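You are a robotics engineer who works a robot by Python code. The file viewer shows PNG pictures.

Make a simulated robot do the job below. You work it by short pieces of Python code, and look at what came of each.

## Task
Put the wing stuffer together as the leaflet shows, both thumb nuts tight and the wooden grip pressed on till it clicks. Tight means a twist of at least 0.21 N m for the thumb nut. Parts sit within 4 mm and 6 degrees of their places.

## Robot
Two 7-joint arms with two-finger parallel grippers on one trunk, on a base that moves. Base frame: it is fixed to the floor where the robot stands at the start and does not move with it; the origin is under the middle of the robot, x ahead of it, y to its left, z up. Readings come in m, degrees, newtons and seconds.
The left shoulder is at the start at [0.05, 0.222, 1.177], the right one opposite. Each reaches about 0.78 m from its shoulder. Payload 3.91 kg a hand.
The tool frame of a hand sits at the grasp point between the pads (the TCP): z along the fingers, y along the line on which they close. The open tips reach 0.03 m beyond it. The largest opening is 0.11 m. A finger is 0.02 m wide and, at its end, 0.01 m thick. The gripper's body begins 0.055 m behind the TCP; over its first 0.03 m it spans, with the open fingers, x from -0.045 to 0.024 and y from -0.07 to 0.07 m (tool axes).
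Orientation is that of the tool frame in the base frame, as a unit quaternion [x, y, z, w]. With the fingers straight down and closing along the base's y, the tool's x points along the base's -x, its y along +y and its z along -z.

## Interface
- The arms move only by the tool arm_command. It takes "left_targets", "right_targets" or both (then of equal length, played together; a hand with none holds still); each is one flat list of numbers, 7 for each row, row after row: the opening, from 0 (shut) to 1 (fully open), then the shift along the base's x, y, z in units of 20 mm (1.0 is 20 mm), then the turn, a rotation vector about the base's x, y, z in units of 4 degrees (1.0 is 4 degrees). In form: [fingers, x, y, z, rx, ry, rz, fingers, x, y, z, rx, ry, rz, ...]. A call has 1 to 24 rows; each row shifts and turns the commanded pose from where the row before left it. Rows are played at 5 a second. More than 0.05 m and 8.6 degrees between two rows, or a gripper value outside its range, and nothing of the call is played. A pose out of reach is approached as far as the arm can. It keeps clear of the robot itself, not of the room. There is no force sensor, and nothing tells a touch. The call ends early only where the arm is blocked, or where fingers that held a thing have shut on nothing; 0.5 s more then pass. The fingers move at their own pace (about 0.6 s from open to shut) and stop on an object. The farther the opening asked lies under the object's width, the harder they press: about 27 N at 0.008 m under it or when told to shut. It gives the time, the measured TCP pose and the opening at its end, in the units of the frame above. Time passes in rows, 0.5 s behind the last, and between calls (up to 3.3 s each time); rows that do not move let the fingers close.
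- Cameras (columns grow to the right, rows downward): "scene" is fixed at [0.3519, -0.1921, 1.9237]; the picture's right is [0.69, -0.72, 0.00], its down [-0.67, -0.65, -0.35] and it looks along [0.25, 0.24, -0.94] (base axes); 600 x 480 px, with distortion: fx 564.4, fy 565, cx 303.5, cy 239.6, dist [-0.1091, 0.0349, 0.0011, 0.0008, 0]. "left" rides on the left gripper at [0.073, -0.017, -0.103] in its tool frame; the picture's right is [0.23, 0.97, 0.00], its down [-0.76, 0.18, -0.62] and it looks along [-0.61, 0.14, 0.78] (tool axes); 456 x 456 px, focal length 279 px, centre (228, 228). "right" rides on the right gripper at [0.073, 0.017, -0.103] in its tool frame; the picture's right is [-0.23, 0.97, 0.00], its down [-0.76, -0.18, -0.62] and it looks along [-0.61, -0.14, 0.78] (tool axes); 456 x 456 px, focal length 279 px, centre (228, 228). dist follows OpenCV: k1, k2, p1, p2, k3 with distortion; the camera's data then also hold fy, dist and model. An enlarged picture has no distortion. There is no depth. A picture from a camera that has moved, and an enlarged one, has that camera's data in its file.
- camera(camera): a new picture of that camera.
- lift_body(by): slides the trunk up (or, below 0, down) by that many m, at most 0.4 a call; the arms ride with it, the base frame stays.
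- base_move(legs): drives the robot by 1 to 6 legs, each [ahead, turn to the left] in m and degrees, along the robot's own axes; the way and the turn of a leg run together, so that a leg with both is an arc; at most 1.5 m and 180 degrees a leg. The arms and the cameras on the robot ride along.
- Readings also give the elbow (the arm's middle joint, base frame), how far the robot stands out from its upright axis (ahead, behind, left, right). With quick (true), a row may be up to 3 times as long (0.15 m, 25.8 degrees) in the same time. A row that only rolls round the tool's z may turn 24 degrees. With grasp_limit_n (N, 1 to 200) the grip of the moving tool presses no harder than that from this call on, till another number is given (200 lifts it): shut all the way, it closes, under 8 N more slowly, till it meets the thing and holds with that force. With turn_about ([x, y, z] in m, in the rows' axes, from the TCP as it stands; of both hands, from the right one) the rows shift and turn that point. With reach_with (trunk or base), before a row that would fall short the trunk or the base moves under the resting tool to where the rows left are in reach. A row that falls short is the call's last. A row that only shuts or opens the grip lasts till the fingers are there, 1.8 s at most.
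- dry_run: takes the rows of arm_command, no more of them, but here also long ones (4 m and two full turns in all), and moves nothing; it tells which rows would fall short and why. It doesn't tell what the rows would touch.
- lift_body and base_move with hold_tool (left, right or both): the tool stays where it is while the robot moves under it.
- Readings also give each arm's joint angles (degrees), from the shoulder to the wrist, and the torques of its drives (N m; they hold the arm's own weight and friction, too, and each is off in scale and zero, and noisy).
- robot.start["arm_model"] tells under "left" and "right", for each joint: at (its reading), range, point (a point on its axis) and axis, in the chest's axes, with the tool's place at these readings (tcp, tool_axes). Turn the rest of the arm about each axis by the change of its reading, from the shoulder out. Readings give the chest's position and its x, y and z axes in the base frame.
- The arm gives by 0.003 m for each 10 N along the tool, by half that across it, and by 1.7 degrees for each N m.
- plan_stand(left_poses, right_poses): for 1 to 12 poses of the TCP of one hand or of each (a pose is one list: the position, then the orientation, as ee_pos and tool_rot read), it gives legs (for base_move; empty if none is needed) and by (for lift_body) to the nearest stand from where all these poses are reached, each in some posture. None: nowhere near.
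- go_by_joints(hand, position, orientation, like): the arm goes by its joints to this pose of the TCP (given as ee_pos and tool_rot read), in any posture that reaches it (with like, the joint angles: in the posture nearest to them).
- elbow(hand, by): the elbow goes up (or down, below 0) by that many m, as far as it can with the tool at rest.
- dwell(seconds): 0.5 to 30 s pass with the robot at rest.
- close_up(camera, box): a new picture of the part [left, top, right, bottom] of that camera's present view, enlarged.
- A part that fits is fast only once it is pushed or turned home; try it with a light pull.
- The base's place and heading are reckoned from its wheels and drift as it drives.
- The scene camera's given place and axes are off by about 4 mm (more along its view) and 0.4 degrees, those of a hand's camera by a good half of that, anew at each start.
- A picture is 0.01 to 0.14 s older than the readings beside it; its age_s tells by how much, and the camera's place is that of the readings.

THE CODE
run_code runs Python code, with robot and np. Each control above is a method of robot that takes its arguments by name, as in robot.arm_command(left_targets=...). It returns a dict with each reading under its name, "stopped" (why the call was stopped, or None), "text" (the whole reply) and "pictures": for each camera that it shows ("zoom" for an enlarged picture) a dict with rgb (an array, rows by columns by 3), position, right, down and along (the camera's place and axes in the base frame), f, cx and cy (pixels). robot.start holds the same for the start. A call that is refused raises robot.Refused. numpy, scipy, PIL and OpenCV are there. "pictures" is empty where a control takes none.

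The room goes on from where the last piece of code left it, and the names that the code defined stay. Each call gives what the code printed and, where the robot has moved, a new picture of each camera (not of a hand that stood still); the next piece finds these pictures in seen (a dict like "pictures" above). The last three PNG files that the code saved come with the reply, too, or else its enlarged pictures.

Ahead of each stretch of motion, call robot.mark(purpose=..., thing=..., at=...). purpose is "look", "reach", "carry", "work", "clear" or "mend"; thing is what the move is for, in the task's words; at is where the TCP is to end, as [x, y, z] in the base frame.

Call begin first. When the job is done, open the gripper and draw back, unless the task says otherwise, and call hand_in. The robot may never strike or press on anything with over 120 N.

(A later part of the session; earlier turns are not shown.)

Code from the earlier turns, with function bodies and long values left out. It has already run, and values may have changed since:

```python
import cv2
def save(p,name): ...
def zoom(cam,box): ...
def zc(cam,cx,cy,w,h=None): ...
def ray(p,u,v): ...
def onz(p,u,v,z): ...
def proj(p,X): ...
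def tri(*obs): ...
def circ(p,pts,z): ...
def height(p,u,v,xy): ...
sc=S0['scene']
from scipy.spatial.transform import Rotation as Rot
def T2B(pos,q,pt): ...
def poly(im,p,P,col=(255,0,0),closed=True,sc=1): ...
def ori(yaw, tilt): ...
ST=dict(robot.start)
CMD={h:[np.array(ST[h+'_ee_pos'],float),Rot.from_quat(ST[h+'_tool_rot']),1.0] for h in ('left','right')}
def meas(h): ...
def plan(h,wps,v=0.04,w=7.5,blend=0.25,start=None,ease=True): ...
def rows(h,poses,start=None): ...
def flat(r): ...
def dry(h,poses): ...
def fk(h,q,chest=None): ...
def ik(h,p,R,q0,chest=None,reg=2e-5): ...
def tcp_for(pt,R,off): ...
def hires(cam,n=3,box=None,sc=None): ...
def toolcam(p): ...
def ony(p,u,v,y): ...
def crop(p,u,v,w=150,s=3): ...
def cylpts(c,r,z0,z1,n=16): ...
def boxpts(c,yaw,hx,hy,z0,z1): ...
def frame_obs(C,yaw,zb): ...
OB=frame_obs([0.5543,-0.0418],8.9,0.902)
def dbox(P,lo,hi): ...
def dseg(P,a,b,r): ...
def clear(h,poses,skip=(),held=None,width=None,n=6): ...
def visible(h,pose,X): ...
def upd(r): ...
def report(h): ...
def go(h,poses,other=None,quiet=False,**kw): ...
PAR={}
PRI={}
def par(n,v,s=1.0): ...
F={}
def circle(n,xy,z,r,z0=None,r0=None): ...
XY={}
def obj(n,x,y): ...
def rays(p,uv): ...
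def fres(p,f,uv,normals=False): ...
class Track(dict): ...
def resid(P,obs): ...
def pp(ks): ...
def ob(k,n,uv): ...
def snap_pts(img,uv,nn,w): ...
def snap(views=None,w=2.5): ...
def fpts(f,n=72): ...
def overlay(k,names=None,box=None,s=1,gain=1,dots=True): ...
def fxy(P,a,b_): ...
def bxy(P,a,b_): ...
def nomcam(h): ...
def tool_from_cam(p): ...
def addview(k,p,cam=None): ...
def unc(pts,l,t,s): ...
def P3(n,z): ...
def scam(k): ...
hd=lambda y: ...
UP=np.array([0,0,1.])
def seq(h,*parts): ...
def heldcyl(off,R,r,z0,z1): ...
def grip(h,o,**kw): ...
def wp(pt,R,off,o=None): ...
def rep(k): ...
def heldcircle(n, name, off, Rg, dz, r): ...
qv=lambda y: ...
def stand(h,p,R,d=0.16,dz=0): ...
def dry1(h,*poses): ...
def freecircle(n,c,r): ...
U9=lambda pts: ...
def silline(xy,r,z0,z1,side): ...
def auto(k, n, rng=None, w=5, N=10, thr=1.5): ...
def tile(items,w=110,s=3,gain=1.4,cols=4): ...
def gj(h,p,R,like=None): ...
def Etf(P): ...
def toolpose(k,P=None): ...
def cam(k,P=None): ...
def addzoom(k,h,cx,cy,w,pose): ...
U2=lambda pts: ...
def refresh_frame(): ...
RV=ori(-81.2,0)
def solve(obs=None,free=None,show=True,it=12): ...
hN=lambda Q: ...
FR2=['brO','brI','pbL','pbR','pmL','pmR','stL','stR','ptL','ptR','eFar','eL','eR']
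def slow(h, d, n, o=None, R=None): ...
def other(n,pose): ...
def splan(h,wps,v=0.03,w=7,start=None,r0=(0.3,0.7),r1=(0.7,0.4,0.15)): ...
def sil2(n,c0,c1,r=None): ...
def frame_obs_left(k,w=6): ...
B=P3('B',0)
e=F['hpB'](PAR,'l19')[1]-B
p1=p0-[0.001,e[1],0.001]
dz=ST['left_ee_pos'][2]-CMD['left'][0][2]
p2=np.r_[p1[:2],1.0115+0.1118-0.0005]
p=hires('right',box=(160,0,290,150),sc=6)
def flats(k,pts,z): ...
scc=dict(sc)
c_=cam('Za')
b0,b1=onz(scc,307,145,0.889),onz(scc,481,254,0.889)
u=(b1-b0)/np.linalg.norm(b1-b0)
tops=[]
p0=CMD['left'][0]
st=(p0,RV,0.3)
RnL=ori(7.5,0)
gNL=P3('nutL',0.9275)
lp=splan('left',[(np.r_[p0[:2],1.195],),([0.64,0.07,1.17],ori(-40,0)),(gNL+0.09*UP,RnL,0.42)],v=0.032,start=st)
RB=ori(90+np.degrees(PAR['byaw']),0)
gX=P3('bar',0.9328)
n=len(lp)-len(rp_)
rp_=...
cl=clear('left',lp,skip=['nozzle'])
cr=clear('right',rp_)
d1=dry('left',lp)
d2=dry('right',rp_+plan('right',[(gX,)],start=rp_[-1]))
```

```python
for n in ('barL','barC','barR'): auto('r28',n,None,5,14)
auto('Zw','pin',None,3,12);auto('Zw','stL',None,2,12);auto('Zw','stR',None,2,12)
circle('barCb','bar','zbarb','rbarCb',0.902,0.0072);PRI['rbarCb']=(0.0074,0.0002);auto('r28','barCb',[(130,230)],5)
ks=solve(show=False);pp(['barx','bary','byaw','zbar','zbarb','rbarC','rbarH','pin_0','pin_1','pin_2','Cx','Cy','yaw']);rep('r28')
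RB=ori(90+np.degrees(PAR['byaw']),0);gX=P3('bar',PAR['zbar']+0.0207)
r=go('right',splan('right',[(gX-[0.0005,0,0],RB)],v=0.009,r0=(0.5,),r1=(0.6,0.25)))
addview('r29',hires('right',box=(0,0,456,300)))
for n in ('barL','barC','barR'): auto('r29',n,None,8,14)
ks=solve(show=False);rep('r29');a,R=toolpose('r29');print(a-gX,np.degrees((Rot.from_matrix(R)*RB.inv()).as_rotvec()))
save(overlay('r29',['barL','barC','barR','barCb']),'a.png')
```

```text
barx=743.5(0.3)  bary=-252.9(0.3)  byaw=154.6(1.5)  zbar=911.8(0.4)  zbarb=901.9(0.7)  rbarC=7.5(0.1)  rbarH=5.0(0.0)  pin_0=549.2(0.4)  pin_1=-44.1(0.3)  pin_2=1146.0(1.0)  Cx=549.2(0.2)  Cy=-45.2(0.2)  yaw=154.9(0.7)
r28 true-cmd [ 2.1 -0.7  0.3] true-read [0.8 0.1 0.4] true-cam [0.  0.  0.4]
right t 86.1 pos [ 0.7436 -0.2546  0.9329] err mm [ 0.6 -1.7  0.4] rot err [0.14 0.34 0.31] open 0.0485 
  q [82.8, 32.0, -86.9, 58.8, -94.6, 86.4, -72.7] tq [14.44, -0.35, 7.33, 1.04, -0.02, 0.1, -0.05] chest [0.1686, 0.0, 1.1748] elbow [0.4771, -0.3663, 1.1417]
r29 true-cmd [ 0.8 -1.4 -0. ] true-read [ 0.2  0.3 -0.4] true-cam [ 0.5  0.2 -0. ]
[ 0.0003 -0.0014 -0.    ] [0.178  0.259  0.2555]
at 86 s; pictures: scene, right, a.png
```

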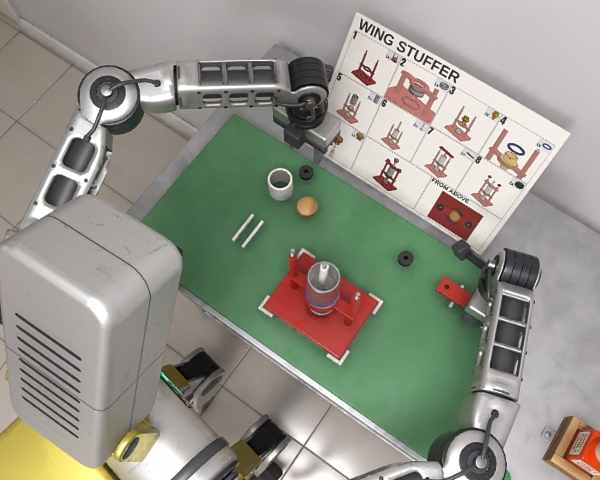

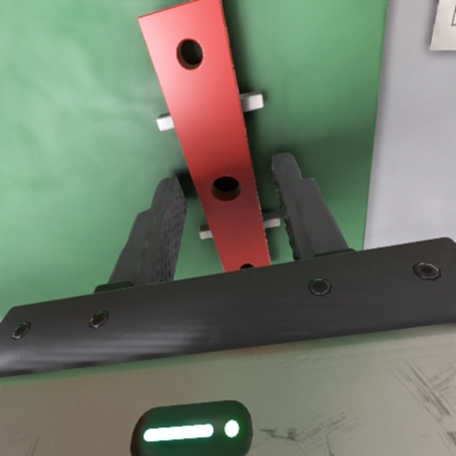

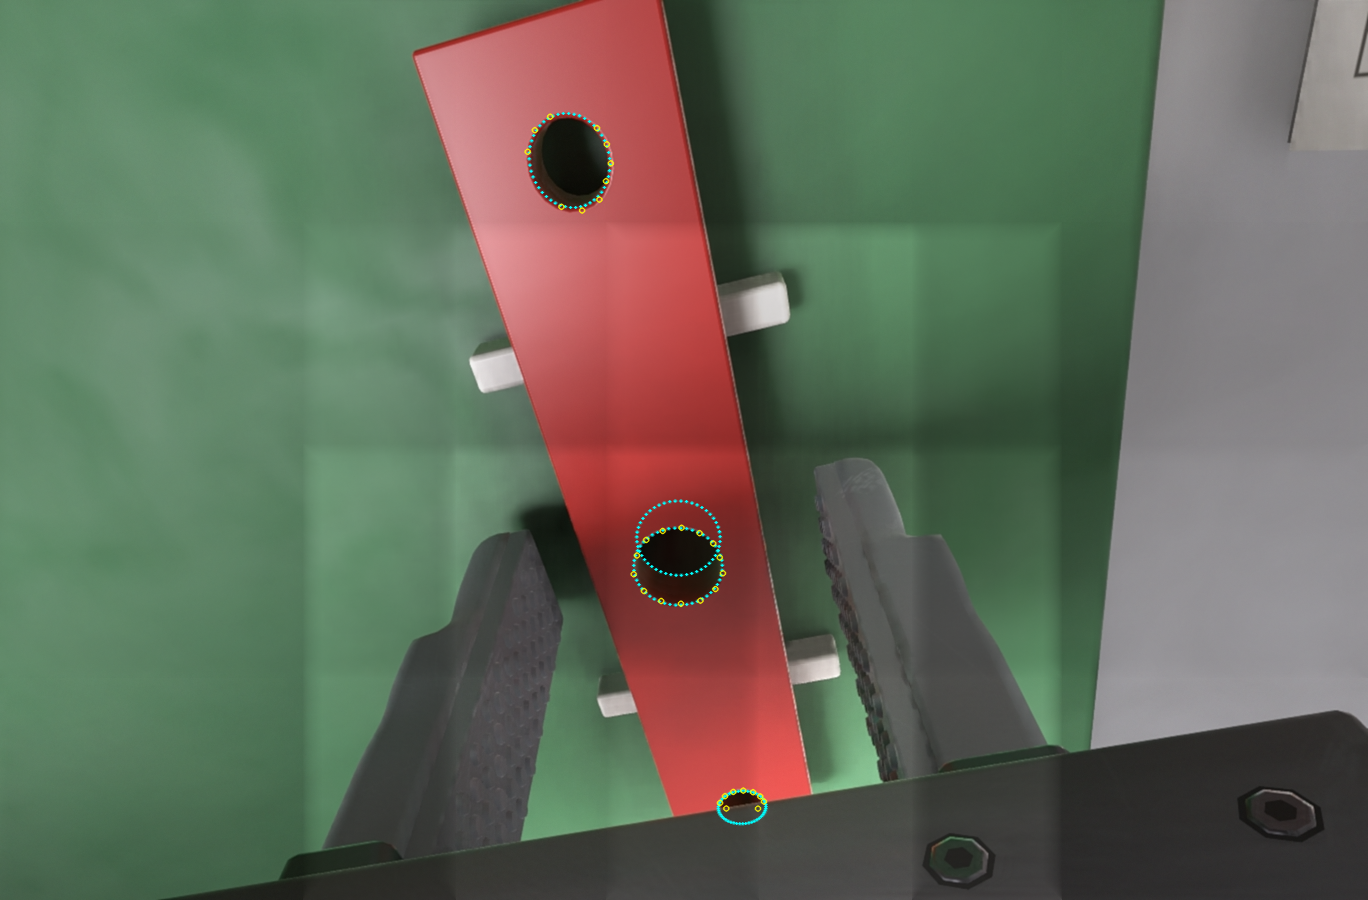

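```python
r=grip('right',0.0);assert 0.026<ST['right_opening']<0.032
C=P3('C',0);T0=C+[0,-0.001,0]
p0=CMD['right'][0]
car=splan('right',[(p0+0.06*UP,),(T0+[0.06,-0.02,1.20],),(T0+1.203*UP,),(T0+1.187*UP,)],v=0.03)
hX=lambda Q:dbox(Q,[-0.075,-0.015,0.02],[0.077,0.015,0.031])
cl=clear('right',car,held=hX,width=0.03,skip=['bar']);print(len(car),cl);d1=dry('right',car+plan('right',[(T0+1.112*UP,)],start=car[-1]));print(d1)
assert d1.startswith('every') and cl[0][0][0]>0.006
robot.mark(purpose='carry',thing='red crossbar',at=list(map(float,T0+1.113*UP)))
r=go('right',car)
for i,v in enumerate([0.0014,0,-0.0207]): par(f'hx{i}',v,0.002 if i<2 else 0.0005)
par('hxa',0,0.005);par('hxb',0,0.01);par('hxc',0,0.005)
G0=ori(0,0).inv().as_matrix()
for n,(s_,r_) in {'hxL':(1,'rbarH'),'hxC':(0,'rbarC'),'hxR':(-1,'rbarH')}.items():
    def f(P,k,s_=s_,r_=r_):
        a,R=toolpose(k,P);A=R@G0@cv2.Rodrigues(np.array([P['hxa'],P['hxb'],P['hxc']]))[0]
        return ('c',a+R@G0@[P[f'hx{i}'] for i in range(3)]+A[:,0]*s_*P['ps'],P[r_],A)
    F[n]=f
addview('r30',hires('right',box=(0,0,456,300)));save(overlay('r30',FR2+['hxL','hxC','hxR','BO','pin','nutRh']),'a.png')
```

```text
right t 86.8 pos [ 0.744  -0.2542  0.9328] err mm [ 1.  -1.3  0.3] rot err [ 0.15  0.17 -0.1 ] open 0.0297 
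  q [82.8, 32.1, -86.8, 59.0, -94.6, 86.4, -72.2] tq [14.46, 0.21, 7.55, 1.37, 0.05, 0.14, -0.02] chest [0.1685, 0.0001, 1.1748] elbow [0.4771, -0.3663, 1.1417]
18 [((0.009, 17), ('plunger', 'held')), ((0.0127, 17), ('plunger', 'finger')), ((0.045, 17), ('postL', 'held')), ((0.045, 17), ('postR', 'held')), ((0.05, 11), ('postR', 'finger')), ((0.0538, 10), ('barrel', 'held'))]
every row is in reach
right t 90.7 pos [ 0.5501 -0.0475  1.1872] err mm [ 0.9 -1.3  0.2] rot err [0.15 0.17 0.06] open 0.0297 
  q [119.9, 21.8, -88.1, 94.4, -60.6, 100.1, -23.4] tq [10.86, 0.39, 7.69, -1.58, -0.04, 0.11, -0.01] chest [0.1686, 0.0001, 1.1749] elbow [0.4609, -0.3168, 1.3152]
at 91 s; pictures: scene, right, a.png
```

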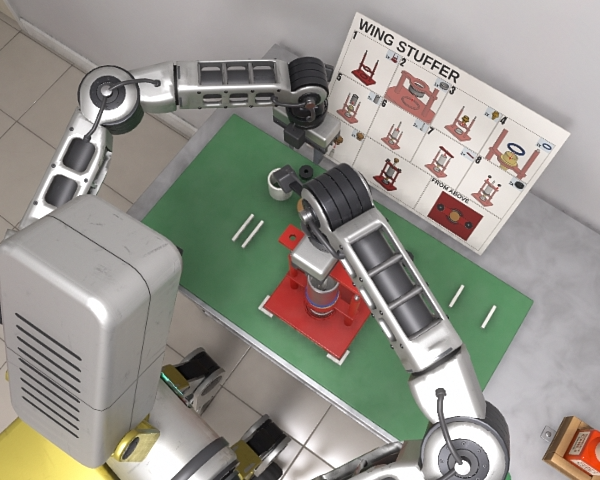

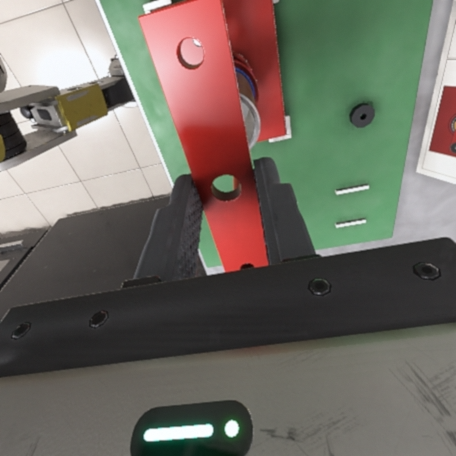

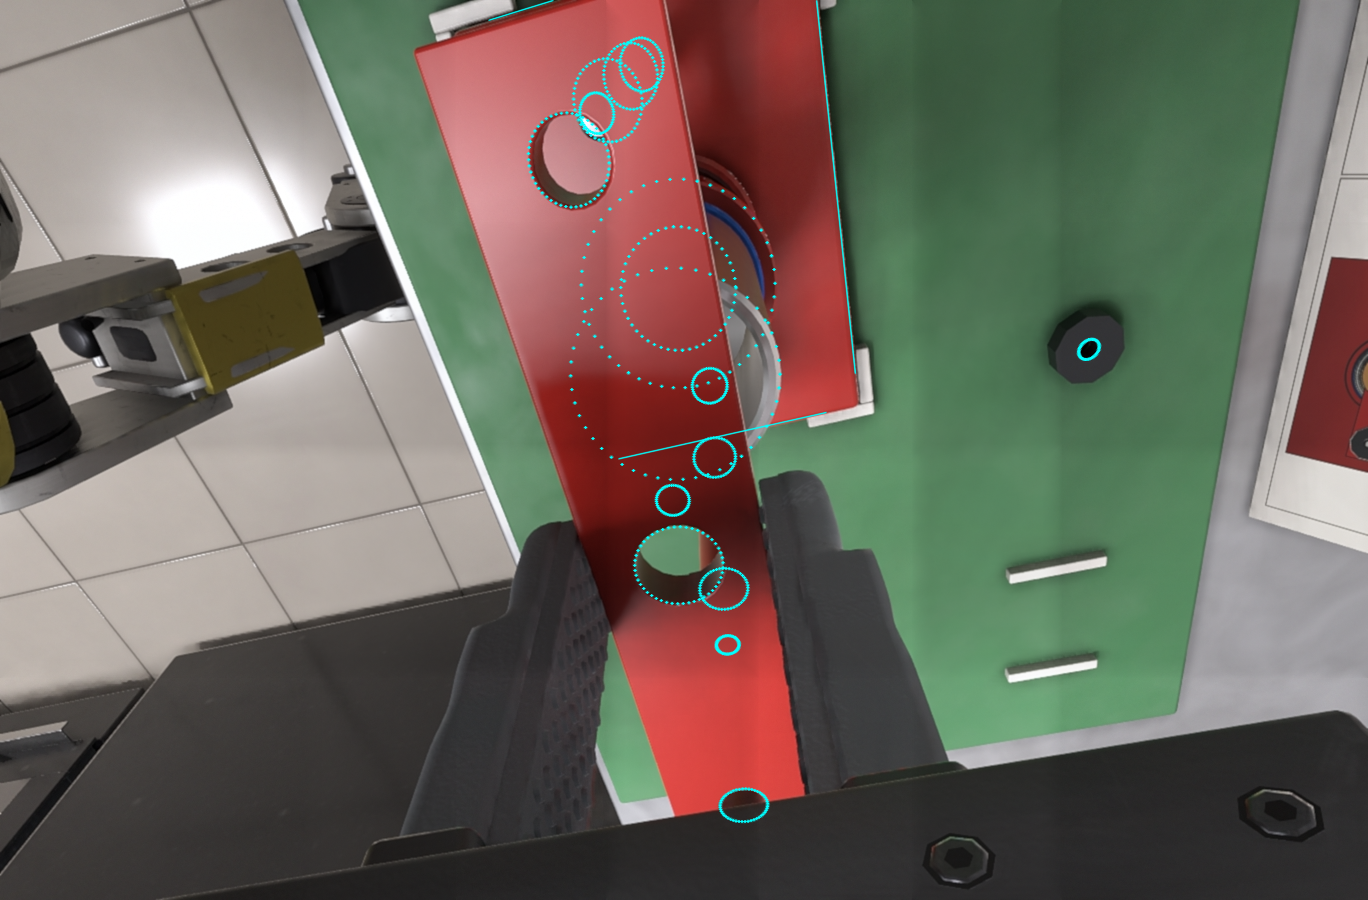

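```python
def auto_near(k,n,uv,span,w=5,N=10):
    # arc of a circle about the side that lies nearest to pixel uv
    p=cam(k);f=F[n](PAR,k);d=f[3].T@(p['position']-f[1]);a0=np.degrees(np.arctan2(d[1],d[0]));X=proj(p,fpts(f,360));a=np.linalg.norm(X-uv,axis=1).argmin()-a0
    auto(k,n,[(a-span,a+span)],w,N)
def bar_obs(k,w=5):
    auto(k,'nutRh',None,w,12);auto(k,'eFar',[(0.2,0.9)],w);auto(k,'hxL',None,3,16);auto(k,'hxC',None,3,16);auto(k,'hxR',[(-60,60)],3);auto_near(k,'BO',(1000,400),30,w)
def bar_err(k):
    for n,t in (('hxL','stL'),('hxC','pin'),('hxR','stR')): print(n,np.round((F[n](PAR,k)[1]-F[t](PAR,k)[1])*1e3,1),end=' ')
    print()
bar_obs('r30');ks=solve(show=False);pp(['hx0','hx1','hx2','hxa','hxb','hxc']);rep('r30');bar_err('r30')
tgt=(F['pin'](PAR)[1][:2]+XY['C'](PAR))/2
e=F['hxC'](PAR,'r30')[1]-np.r_[tgt,1.149];print(e)
r=go('right',slow('right',[-0.7*e[0],-0.7*e[1],-e[2]],5))
addview('r31',hires('right',box=(0,0,456,300)));bar_obs('r31');ks=solve(show=False);rep('r31');bar_err('r31')
save(overlay('r31',['stL','eFar','hxL','hxC','hxR','BO','pin','nutRh'],(400,0,1200,850),1.4),'a.png')
```

```text
hx0=1.4(0.1)  hx1=0.1(0.1)  hx2=-20.7(0.3)  hxa=-0.0(5.0)  hxb=3.8(4.3)  hxc=-1.4(1.6)
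r30 true-cmd [ 1.3 -1.   0.7] true-read [0.3 0.3 0.5] true-cam [-0.4  0.3 -0.6]
hxL [ 1.  -0.6 57.3] hxC [ 0.9 -1.7 21. ] hxR [ 0.8 -0.6 57.3] 
[ 0.0009 -0.0011  0.018 ]
right t 92.1 pos [ 0.5503 -0.0463  1.1696] err mm [ 1.8 -0.9  0.6] rot err [0.15 0.17 0.06] open 0.0297 
  q [118.3, 22.3, -88.9, 96.8, -62.1, 98.1, -22.4] tq [10.54, 0.49, 7.67, -1.55, -0.08, 0.05, 0.04] chest [0.1686, 0.0001, 1.1749] elbow [0.4651, -0.3187, 1.3072]
r31 true-cmd [ 1.2 -1.1  0.6] true-read [-0.6 -0.2  0. ] true-cam [-0.5  0.5 -0.1]
hxL [ 0.2  0.2 39.1] hxC [ 0.2 -0.9  2.9] hxR [ 0.1  0.1 39.2]
at 92 s; pictures: scene, right, a.png
```

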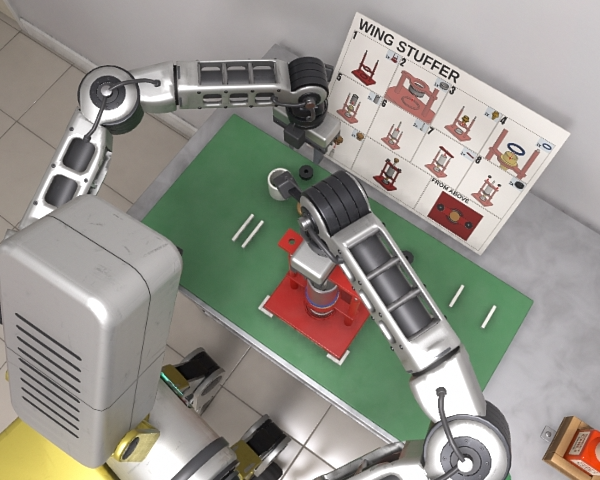

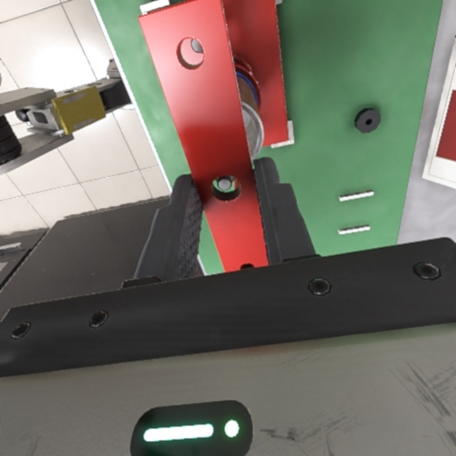

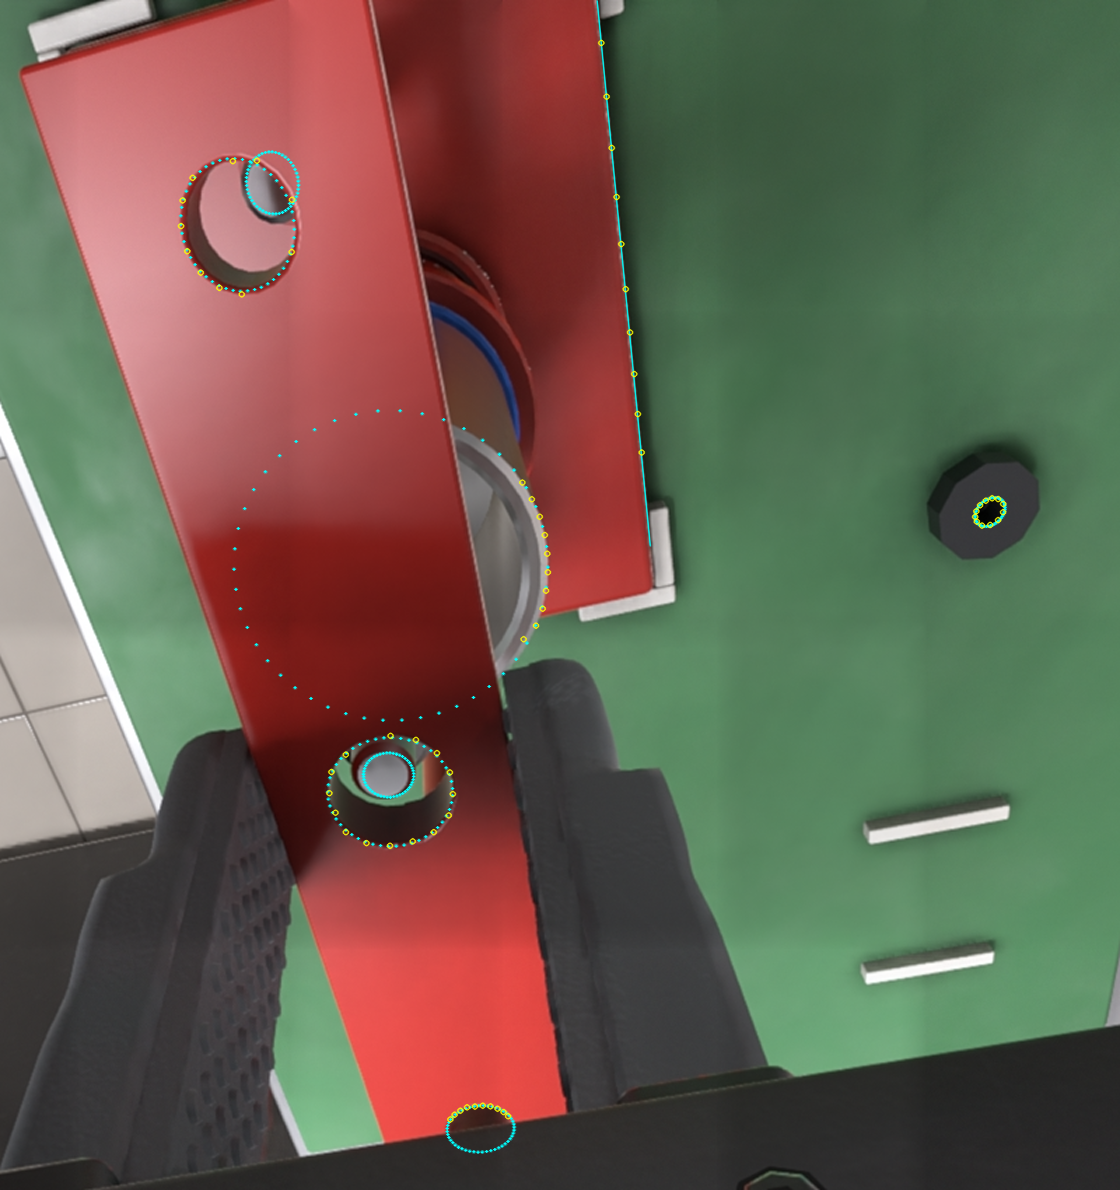

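```python
p0=CMD['right'][0];p1=p0+[-0.0003,0.0008,-0.001]
r=go('right',splan('right',[(p1,),(p1-0.011*UP,)],v=0.004,r0=(0.35,0.6),r1=(0.8,)))
dz=ST['right_ee_pos'][2]-CMD['right'][0][2];assert dz<0.003,dz
r=go('right',slow('right',[0,-0.0005,-0.0135],4))
addview('r32',hires('right',box=(0,0,456,300)));bar_obs('r32');auto_near('r32','stL',(400,300),70,4);ks=solve(show=False);rep('r32');bar_err('r32')
save(overlay('r32',['stL','eFar','hxL','hxC','hxR','BO','pin','nutRh'],(400,0,1200,850),1.4),'a.png')
```

```text
right t 93.7 pos [ 0.5476 -0.046   1.1579] err mm [-0.6 -1.4  0.9] rot err [ 0.14  0.34 -0.1 ] open 0.0297 
  q [117.2, 22.8, -89.5, 98.5, -63.2, 96.8, -21.7] tq [11.42, 0.07, 7.95, -1.64, 0.03, 0.16, -0.01] chest [0.1686, 0.0001, 1.1749] elbow [0.468, -0.3227, 1.3054]
right t 94.8 pos [ 0.5492 -0.0461  1.1445] err mm [ 1. -1.  1.] rot err [ 0.14  0.34 -0.1 ] open 0.0297 
  q [116.0, 23.1, -90.2, 100.0, -64.5, 95.4, -21.1] tq [10.71, 0.44, 7.91, -1.36, -0.06, 0.13, 0.0] chest [0.1686, 0.0001, 1.1749] elbow [0.4723, -0.3227, 1.2982]
r32 true-cmd [ 0.8 -0.9  0. ] true-read [-0.2  0.1 -1. ] true-cam [-0.7 -0.2  0.9]
hxL [-0.4  0.7 12.8] hxC [ -0.6  -0.4 -23.3] hxR [-0.8  0.6 13.2]
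at 95 s; pictures: scene, right, a.png
```

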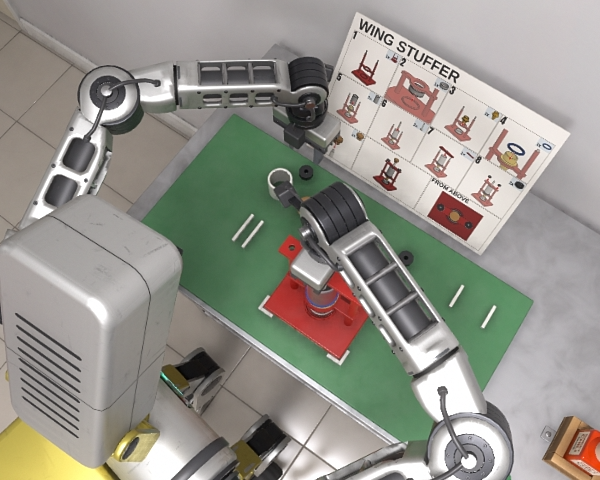

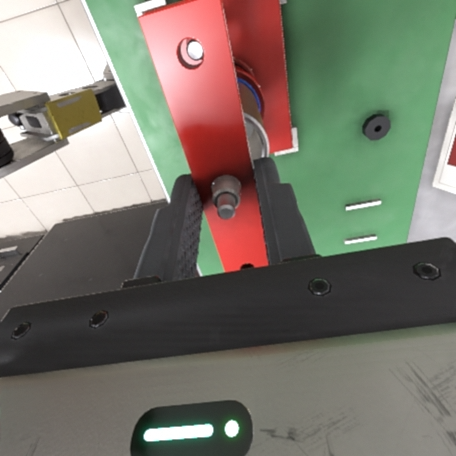

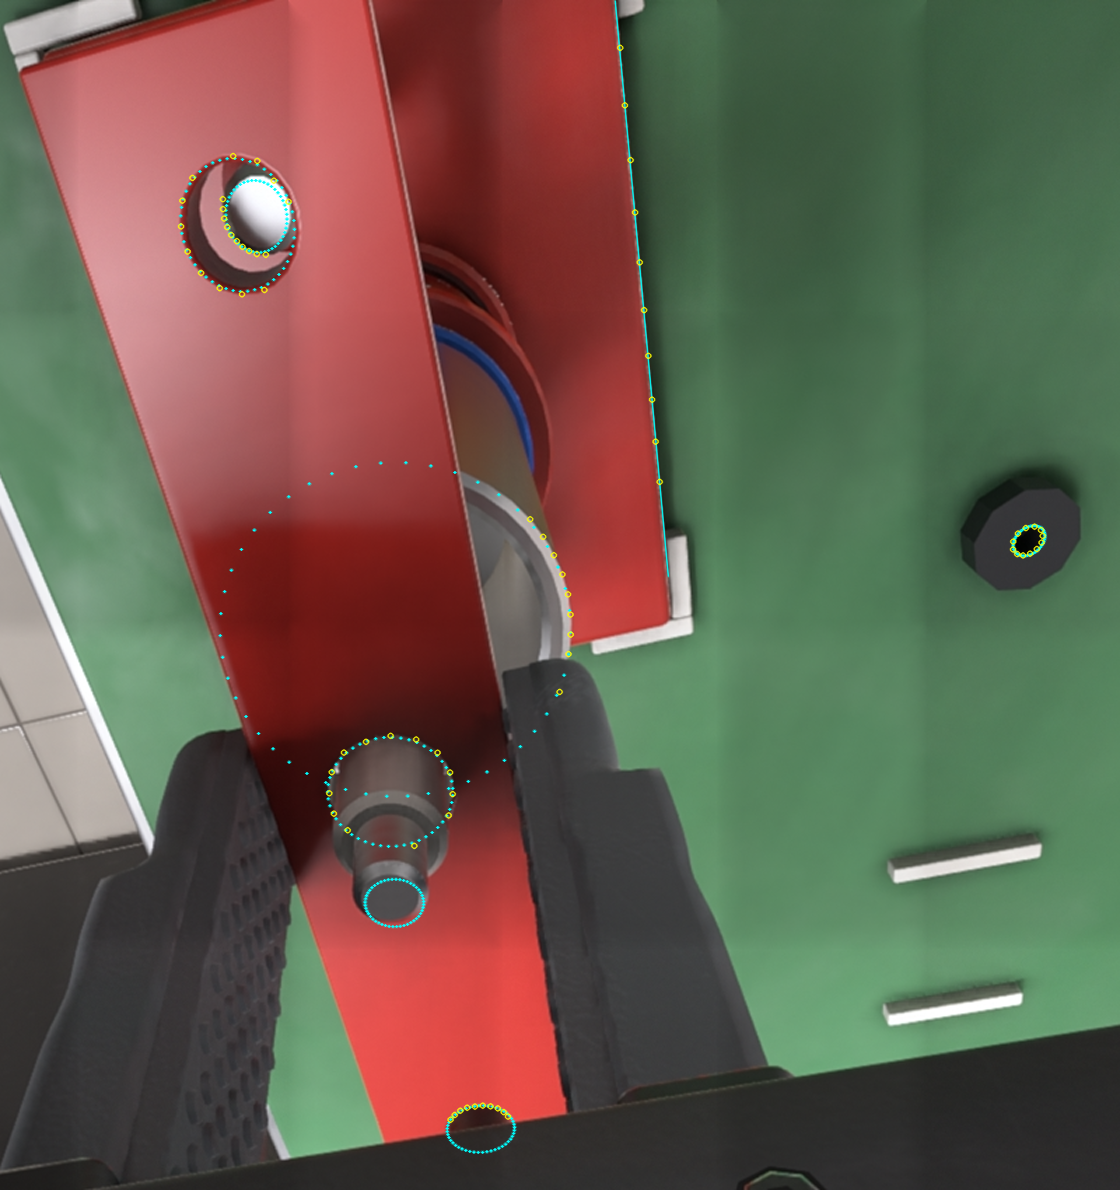

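```python
p0=CMD['right'][0];p1=p0+[0.0006,-0.0005,-0.0005]
r=go('right',splan('right',[(p1,),(p1-0.0105*UP,)],v=0.004,r0=(0.3,0.7),r1=(0.9,)))
dz=ST['right_ee_pos'][2]-CMD['right'][0][2];assert dz<0.003,dz
r=go('right',slow('right',[0,0,-0.0208],5))
addview('r33',hires('right',box=(0,0,456,300)));auto('r33','nutRh',None,5,12);auto('r33','eFar',[(0.2,0.9)],5);auto('r33','stL',None,6,14);auto_near('r33','BO',(900,250),20,5);ks=solve(show=False);rep('r33');bar_err('r33')
save(overlay('r33',['stL','eFar','hxL','hxC','hxR','BO','pin','nutRh'],(400,0,1200,850),1.4),'a.png')
```

```text
right t 95.9 pos [ 0.549  -0.0478  1.1341] err mm [ 0.2 -2.2  1.6] rot err [ 0.14  0.34 -0.1 ] open 0.0297 
  q [116.0, 23.5, -91.9, 101.1, -64.8, 93.6, -21.1] tq [11.71, -0.37, 8.18, -1.62, 0.1, 0.17, -0.04] chest [0.1686, -0.0, 1.174] elbow [0.4695, -0.3246, 1.2938]
right t 97.0 pos [ 0.5498 -0.0469  1.1131] err mm [ 1.  -1.3  1.4] rot err [ 0.22  0.26 -0.1 ] open 0.0297 
  q [114.0, 23.8, -93.1, 102.9, -66.9, 91.5, -20.4] tq [9.89, 0.3, 7.31, -0.67, -0.08, 0.01, 0.05] chest [0.1686, -0.0001, 1.1741] elbow [0.4749, -0.3268, 1.2896]
r33 true-cmd [ 0.8 -1.7  1.4] true-read [-0.2 -0.4  0. ] true-cam [-0.8  0.7 -0. ]
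hxL [  0.1  -0.6 -17.5] hxC [ -0.   -1.7 -53.7] hxR [ -0.2  -0.6 -17.3]
at 97 s; pictures: scene, right, a.png
```

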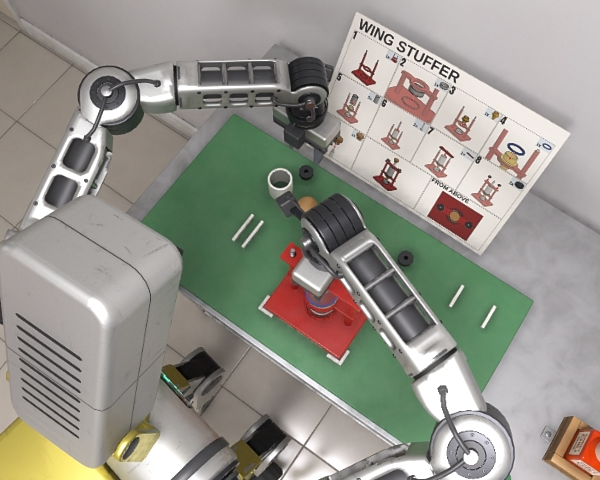

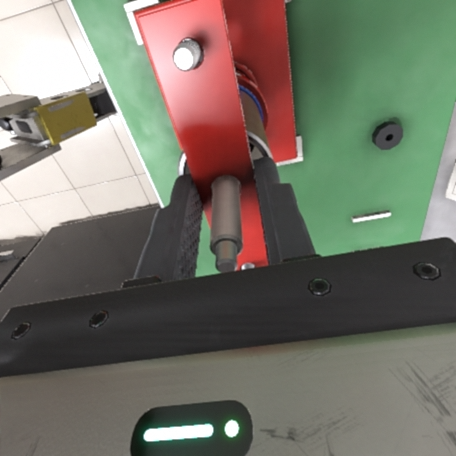

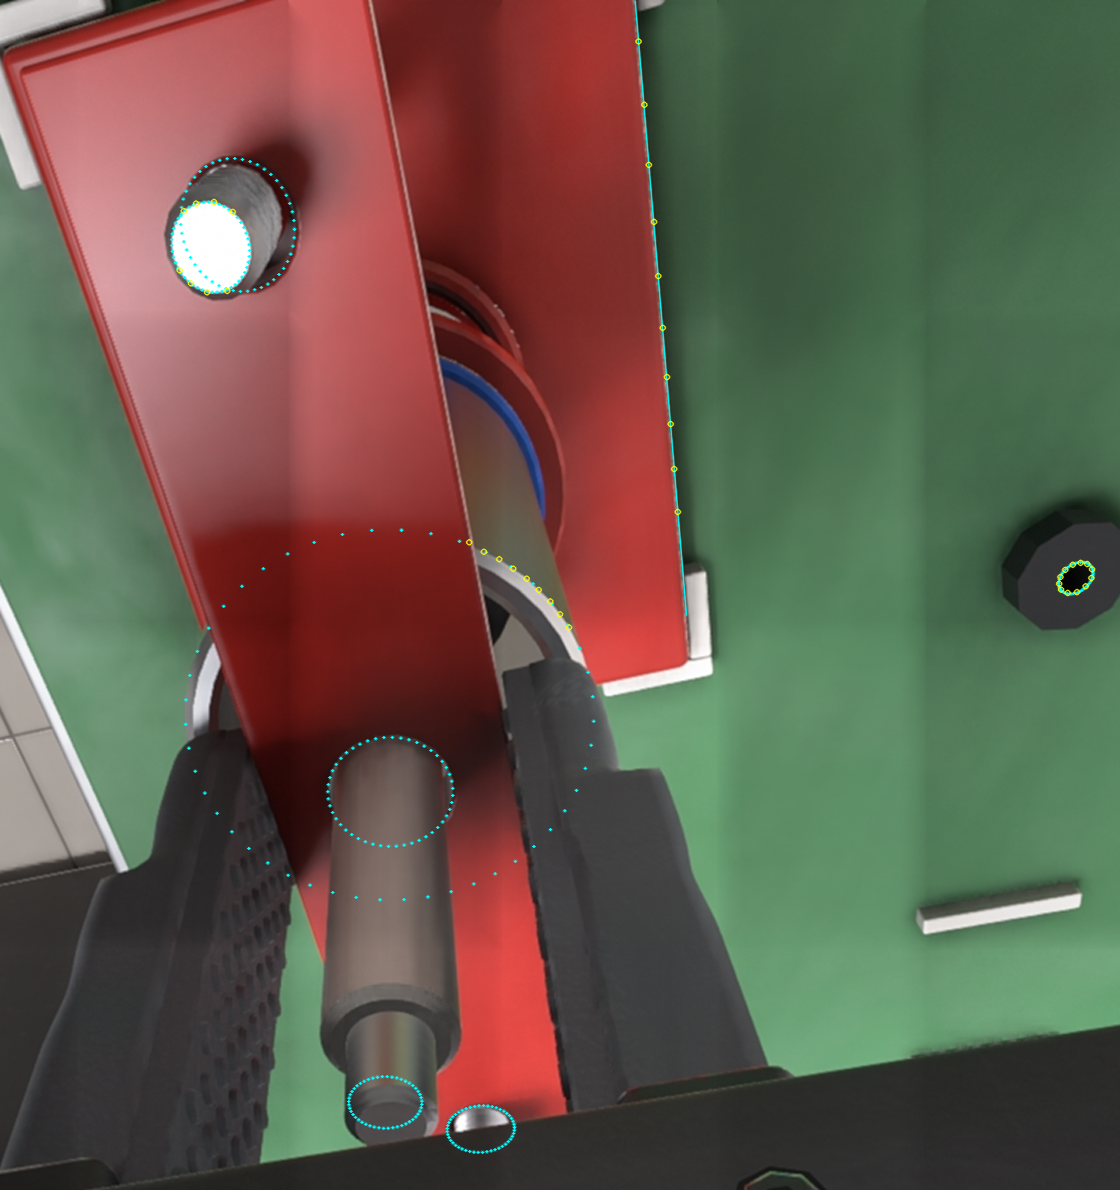

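```python
OB['bar']=boxpts(C,np.degrees(PAR['yaw']),0.015,0.075,1.082,1.092)
p0=CMD['right'][0];st=(p0+0.001*UP,RB,0.42)
RnR=ori(177.9,0);gNR=P3('nutR',0.9275)
up=splan('right',[(np.r_[p0[:2],1.195],),(gNR+[-0.06,0.015,0.25],ori(125,0)),(gNR+0.10*UP,RnR),(gNR+0.028*UP,)],v=0.032,start=st)
cl=clear('right',up);print(len(up),cl);d1=dry('right',up+plan('right',[(gNR,)],start=up[-1]));print(d1)
assert d1.startswith('every') and cl[0][0][0]>0.005
robot.mark(purpose='clear',thing='red crossbar',at=list(map(float,np.r_[p0[:2],1.195])))
r=go('right',[st,st],quiet=True);print(ST['right_opening'])
robot.mark(purpose='reach',thing='right thumb nut',at=list(map(float,gNR)))
r=go('right',up)
addview('r34',hires('right',box=(0,0,456,300)));auto('r34','nutRh',None,6,14);ks=solve(show=False);rep('r34')
save(overlay('r34',['nutRh','grpT','nutLh','eFar']),'a.png')
addview('Zx',zc('scene',324,275,100),'scene');save(overlay('Zx',['pin','stL','stR'],s=1.5),'b.png')
```

```text
20 [((0.0077, 0), ('bar', 'finger')), ((0.0093, 0), ('barrel', 'finger')), ((0.0102, 3), ('plunger', 'finger')), ((0.0161, 19), ('nutR', 'finger')), ((0.0303, 0), ('plunger', 'body')), ((0.0303, 0), ('plunger', 'bump'))]
every row is in reach
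0.0456
right t 102.3 pos [ 0.7246 -0.1021  0.9549] err mm [-1.  -1.3 -0.6] rot err [-0.23  0.12 -0.08] open 0.0456 
  q [89.7, 16.7, -95.8, 62.3, -87.5, 84.9, -132.8] tq [14.66, -0.14, 7.42, 0.84, 0.02, 0.14, 0.05] chest [0.1689, -0.0001, 1.1747] elbow [0.5098, -0.2936, 1.1705]
r34 true-cmd [-1.3 -1.3 -0.2] true-read [-0.2  0.   0.4] true-cam [-0.1  0.6 -0.5]
at 102 s; pictures: scene, right, a.png, b.png
```

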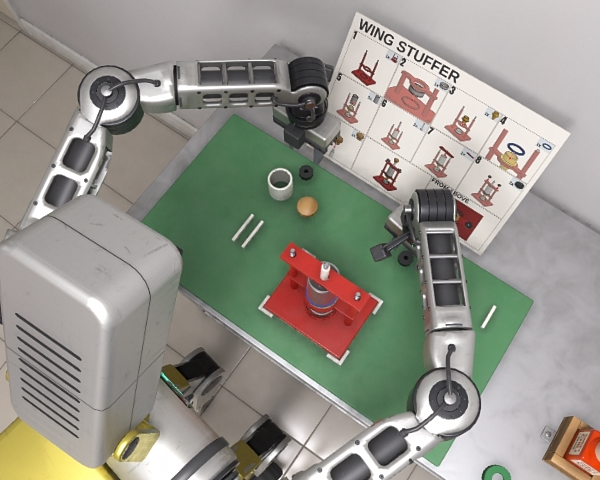

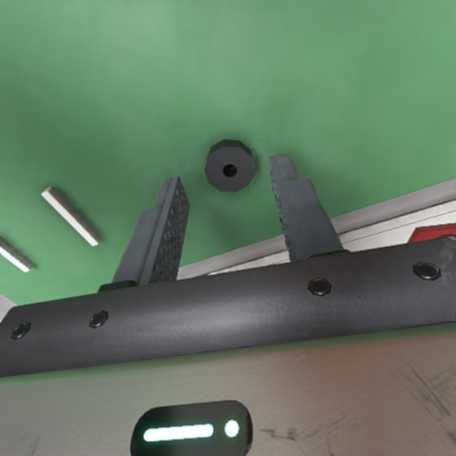

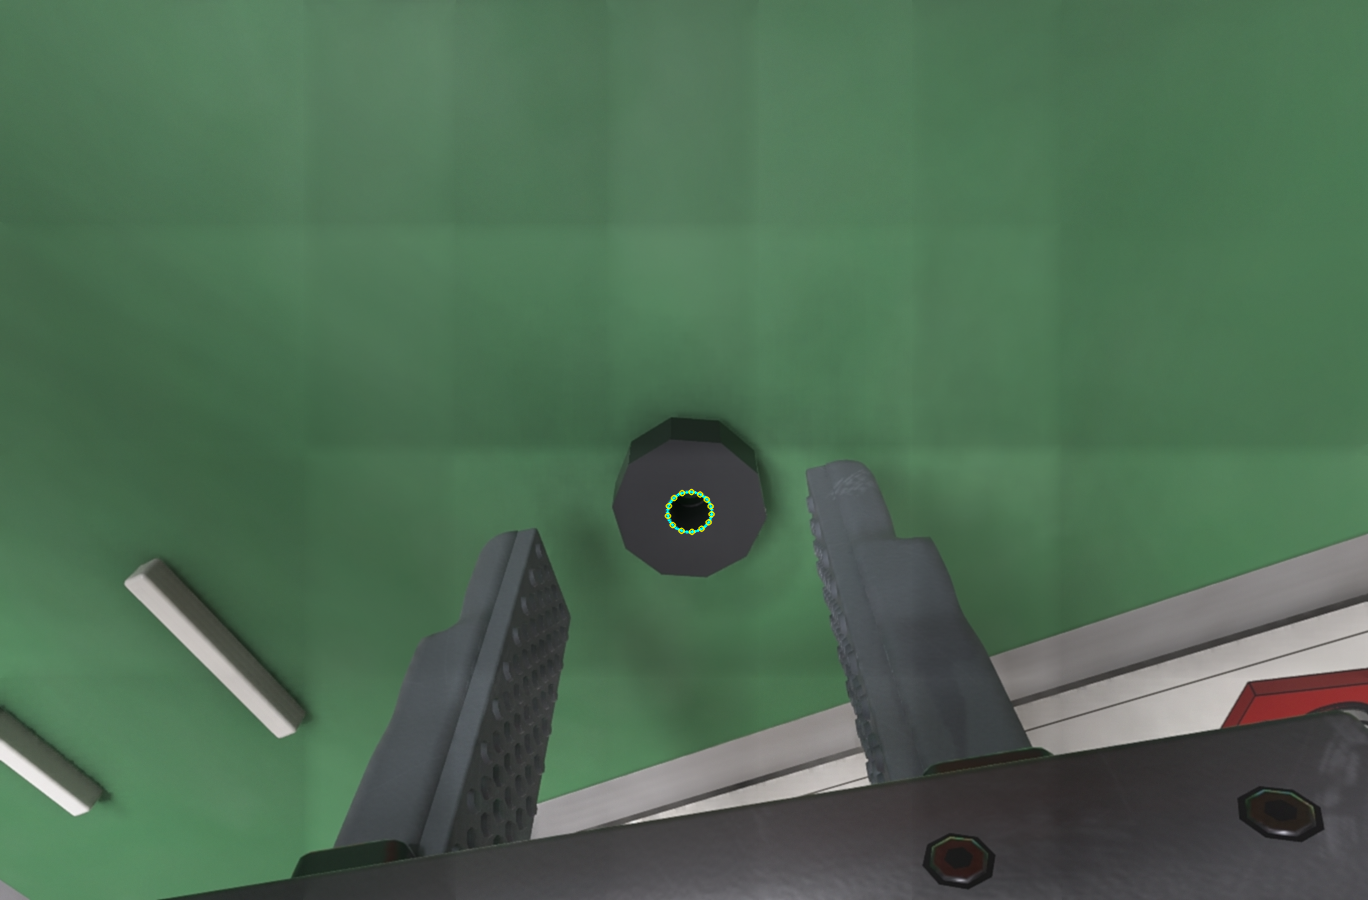

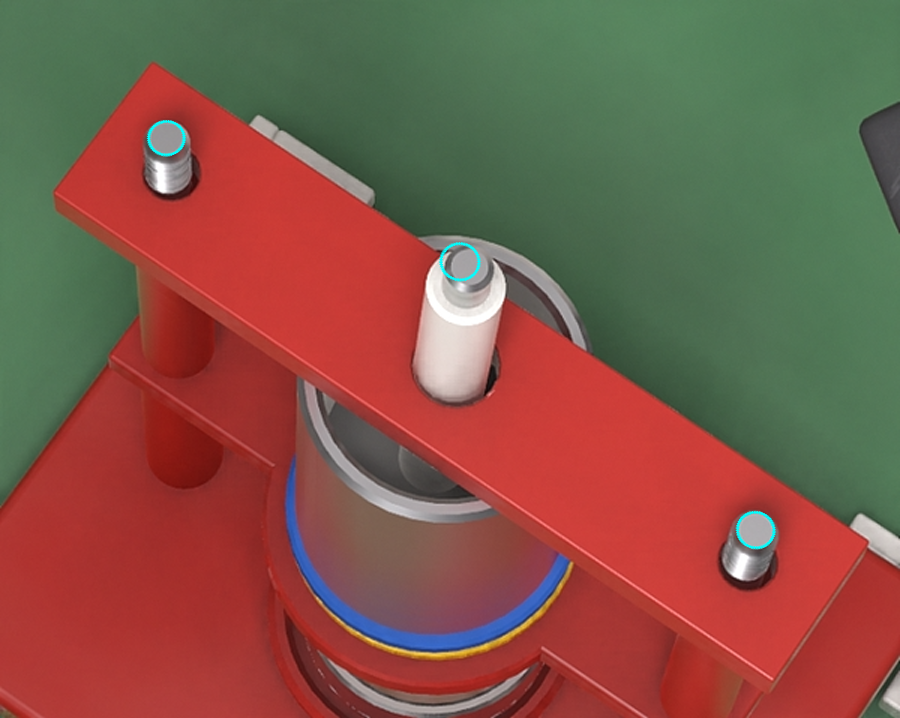

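```python
def deca(n,fc,ang):
    # top edges of a ten-sided nut about the circle feature fc
    for i in range(10):
        def f(P,k,i=i):
            _,c,_,A=F[fc](P,k);a=P[ang]+np.radians([36*i,36*i+36]);X=c+P['rnut']*(np.outer(np.cos(a),A[:,0])+np.outer(np.sin(a),A[:,1]));return ('l',X[0],X[1])
        F[f'{n}{i}']=f
par('rnut',0.015,0.0005);par('aR',np.radians(-2.1));par('aL',np.radians(7.5));deca('dR','nutRh','aR');deca('dL','nutLh','aL')
def deca_obs(k,n,fc,w=3,far=0.2):
    c=F[fc](PAR,k)[1];d=cam(k)['position']-c;d[2]=0;d/=np.linalg.norm(d)
    for i in range(10):
        f=F[f'{n}{i}'](PAR,k);m=(f[1]+f[2])/2-c
        if m@d/np.linalg.norm(m)<far: auto(k,f'{n}{i}',[(0.3,0.7)],w,2)
for k in ('r2','r3','r4','r34','r26'): deca_obs(k,'dR','nutRh',4,2)
for k in ('l3','l2'): deca_obs(k,'dL','nutLh',3,0)
ks=solve(show=False);pp(['nutRx','nutRy','znut','rnut','aR','aL','zm']);rep('r34')
gNR=P3('nutR',0.9275)
r=go('right',splan('right',[(gNR+[0.0004,0.0012,-0.0002],)],v=0.008,r0=(0.5,),r1=(0.6,0.25)))
addview('r35',hires('right',box=(130,90,330,290),sc=4));auto('r35','nutRh',None,8,14);ks=solve(show=False);deca_obs('r35','dR','nutRh',4,2);ks=solve(show=False);rep('r35')
a,R=toolpose('r35');print('nut in tool',R.T@(F['nutRh'](PAR)[1]-a))
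save(overlay('r35',['nutRh','tA','tB','tC','tD']+[f'dR{i}' for i in range(10)],gain=1.5),'a.png')
```

```text
nutRx=725.7(0.2)  nutRy=-101.0(0.2)  znut=910.0(0.3)  rnut=15.0(0.0)  aR=-26.0(12.6)  aL=124.1(26.1)  zm=894.7(0.3)
r34 true-cmd [-1.2 -1.4 -0.5] true-read [-0.1 -0.1  0.1] true-cam [-0.   0.5 -0.8]
right t 103.7 pos [ 0.7255 -0.1004  0.9286] err mm [-0.6 -0.6  1.3] rot err [-0.23  0.12 -0.08] open 0.0456 
  q [87.0, 15.8, -96.7, 60.7, -88.8, 82.4, -133.3] tq [14.92, -0.78, 7.38, 0.54, -0.05, 0.14, 0.08] chest [0.169, -0.0001, 1.1747] elbow [0.5082, -0.284, 1.1585]
r35 true-cmd [-0.5 -1.2  0.7] true-read [ 0.1 -0.5 -0.6] true-cam [0.6 0.8 0.2]
nut in tool [-0.0001 -0.      0.018 ]
at 104 s; pictures: scene, right, a.png
```

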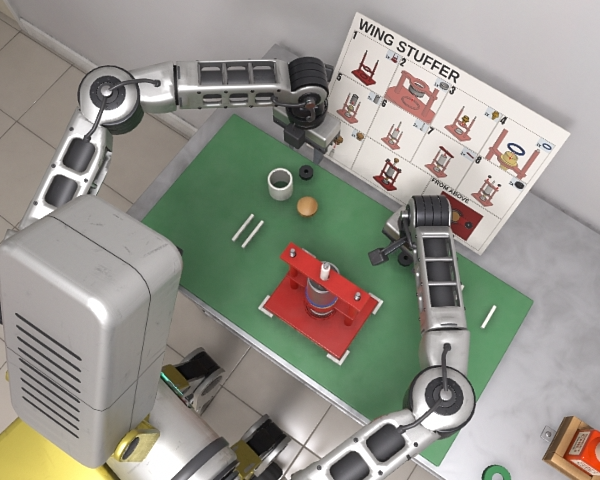

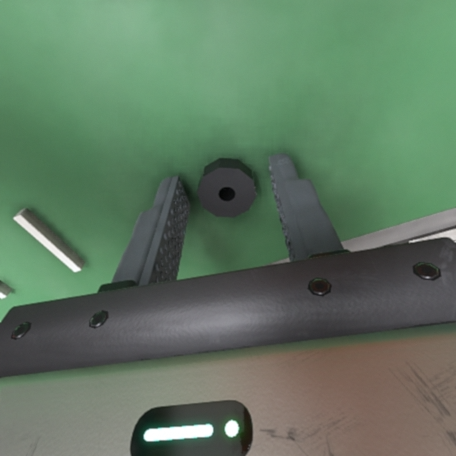

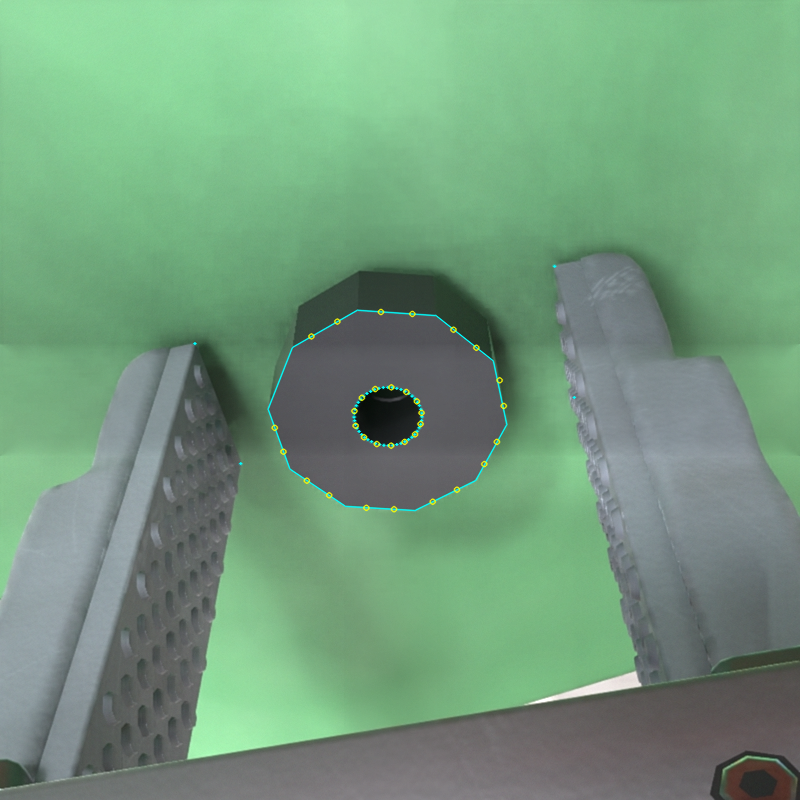

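```python
r=grip('right',0.0);assert 0.025<ST['right_opening']<0.030
SR=P3('PR',0);p0=CMD['right'][0]
q,e=ik('right',SR+1.14*UP,ori(220,0),np.array([115,35,-92,105,-65,95,-150.]));print(q,e)
HR=220+(q[6]+160);print(HR)
bias=np.array([0,0.0011,0])
car=splan('right',[(p0+0.06*UP,),(SR+[0.06,0,1.163],ori(HR-8,0)),(SR+bias+1.166*UP,ori(HR,0)),(SR+bias+1.150*UP,)],v=0.028)
hNut=heldcyl(np.array([0,0,0.0335]),RV,0.015,0,0.0155)
cl=clear('right',car,held=hNut,width=0.0285,skip=['nutR']);print(len(car),cl);d1=dry('right',car);print(d1)
assert d1.startswith('every') and cl[0][0][0]>0.004
robot.mark(purpose='carry',thing='right thumb nut',at=list(map(float,SR+1.14*UP)))
r=go('right',car)
heldcircle('hn','hn_',[0,0,0.018],ori(0,0),0.0,'rnuth');par('ahn',0);deca('dh','hn','ahn');PRI['hn_2']=(-0.018,0.0004)
for n in ('eNear',): F[n]=lambda P,k=None:('l',np.r_[fxy(P,-P['hx'],-.07),P['ze']],np.r_[fxy(P,-P['hx'],.07),P['ze']])
freecircle('pin2',C+1.146*UP,'rpin');PRI['pin2_a']=(0,0.005);PRI['pin2_b']=(0,0.005);PRI['pin2_2']=(1.146,0.001);auto('Zx','pin2',None,3,12)
addview('r36',hires('right',box=(0,0,456,300)));save(overlay('r36',['stL','stR','eFar','eL','eR','eNear','BO','pin2','hn','grpT','nutLh']),'a.png')
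```

```text
right t 104.3 pos [ 0.7255 -0.1005  0.9286] err mm [-0.6 -0.7  1.3] rot err [-0.23  0.12 -0.08] open 0.0292 
  q [87.0, 15.8, -96.7, 60.7, -88.8, 82.4, -133.3] tq [14.99, -0.58, 7.49, 0.99, 0.04, 0.18, 0.05] chest [0.1689, -0.0002, 1.1747] elbow [0.5082, -0.284, 1.1585]
[ 116.4904   33.4337  -92.3588  104.1418  -65.5057   96.3903 -148.3558] 4.3126755621965915e-07
231.64421920672902
15 [((0.0055, 14), ('postR', 'held')), ((0.0132, 14), ('postR', 'finger')), ((0.0245, 14), ('bar', 'held')), ((0.0245, 14), ('plunger', 'finger')), ((0.028, 14), ('bar', 'finger')), ((0.038, 14), ('barrel', 'held'))]
every row is in reach
right t 107.8 pos [ 0.5588 -0.105   1.1509] err mm [ 0.3 -1.5  0.9] rot err [-0.16 -0.2  -0.21] open 0.0292 
  q [109.3, 32.5, -81.5, 102.9, -69.6, 104.2, -157.6] tq [10.75, -1.39, 7.78, -0.53, -0.03, 0.14, 0.03] chest [0.1689, -0.0002, 1.1747] elbow [0.4625, -0.3658, 1.2639]
at 108 s; pictures: scene, right, a.png
```

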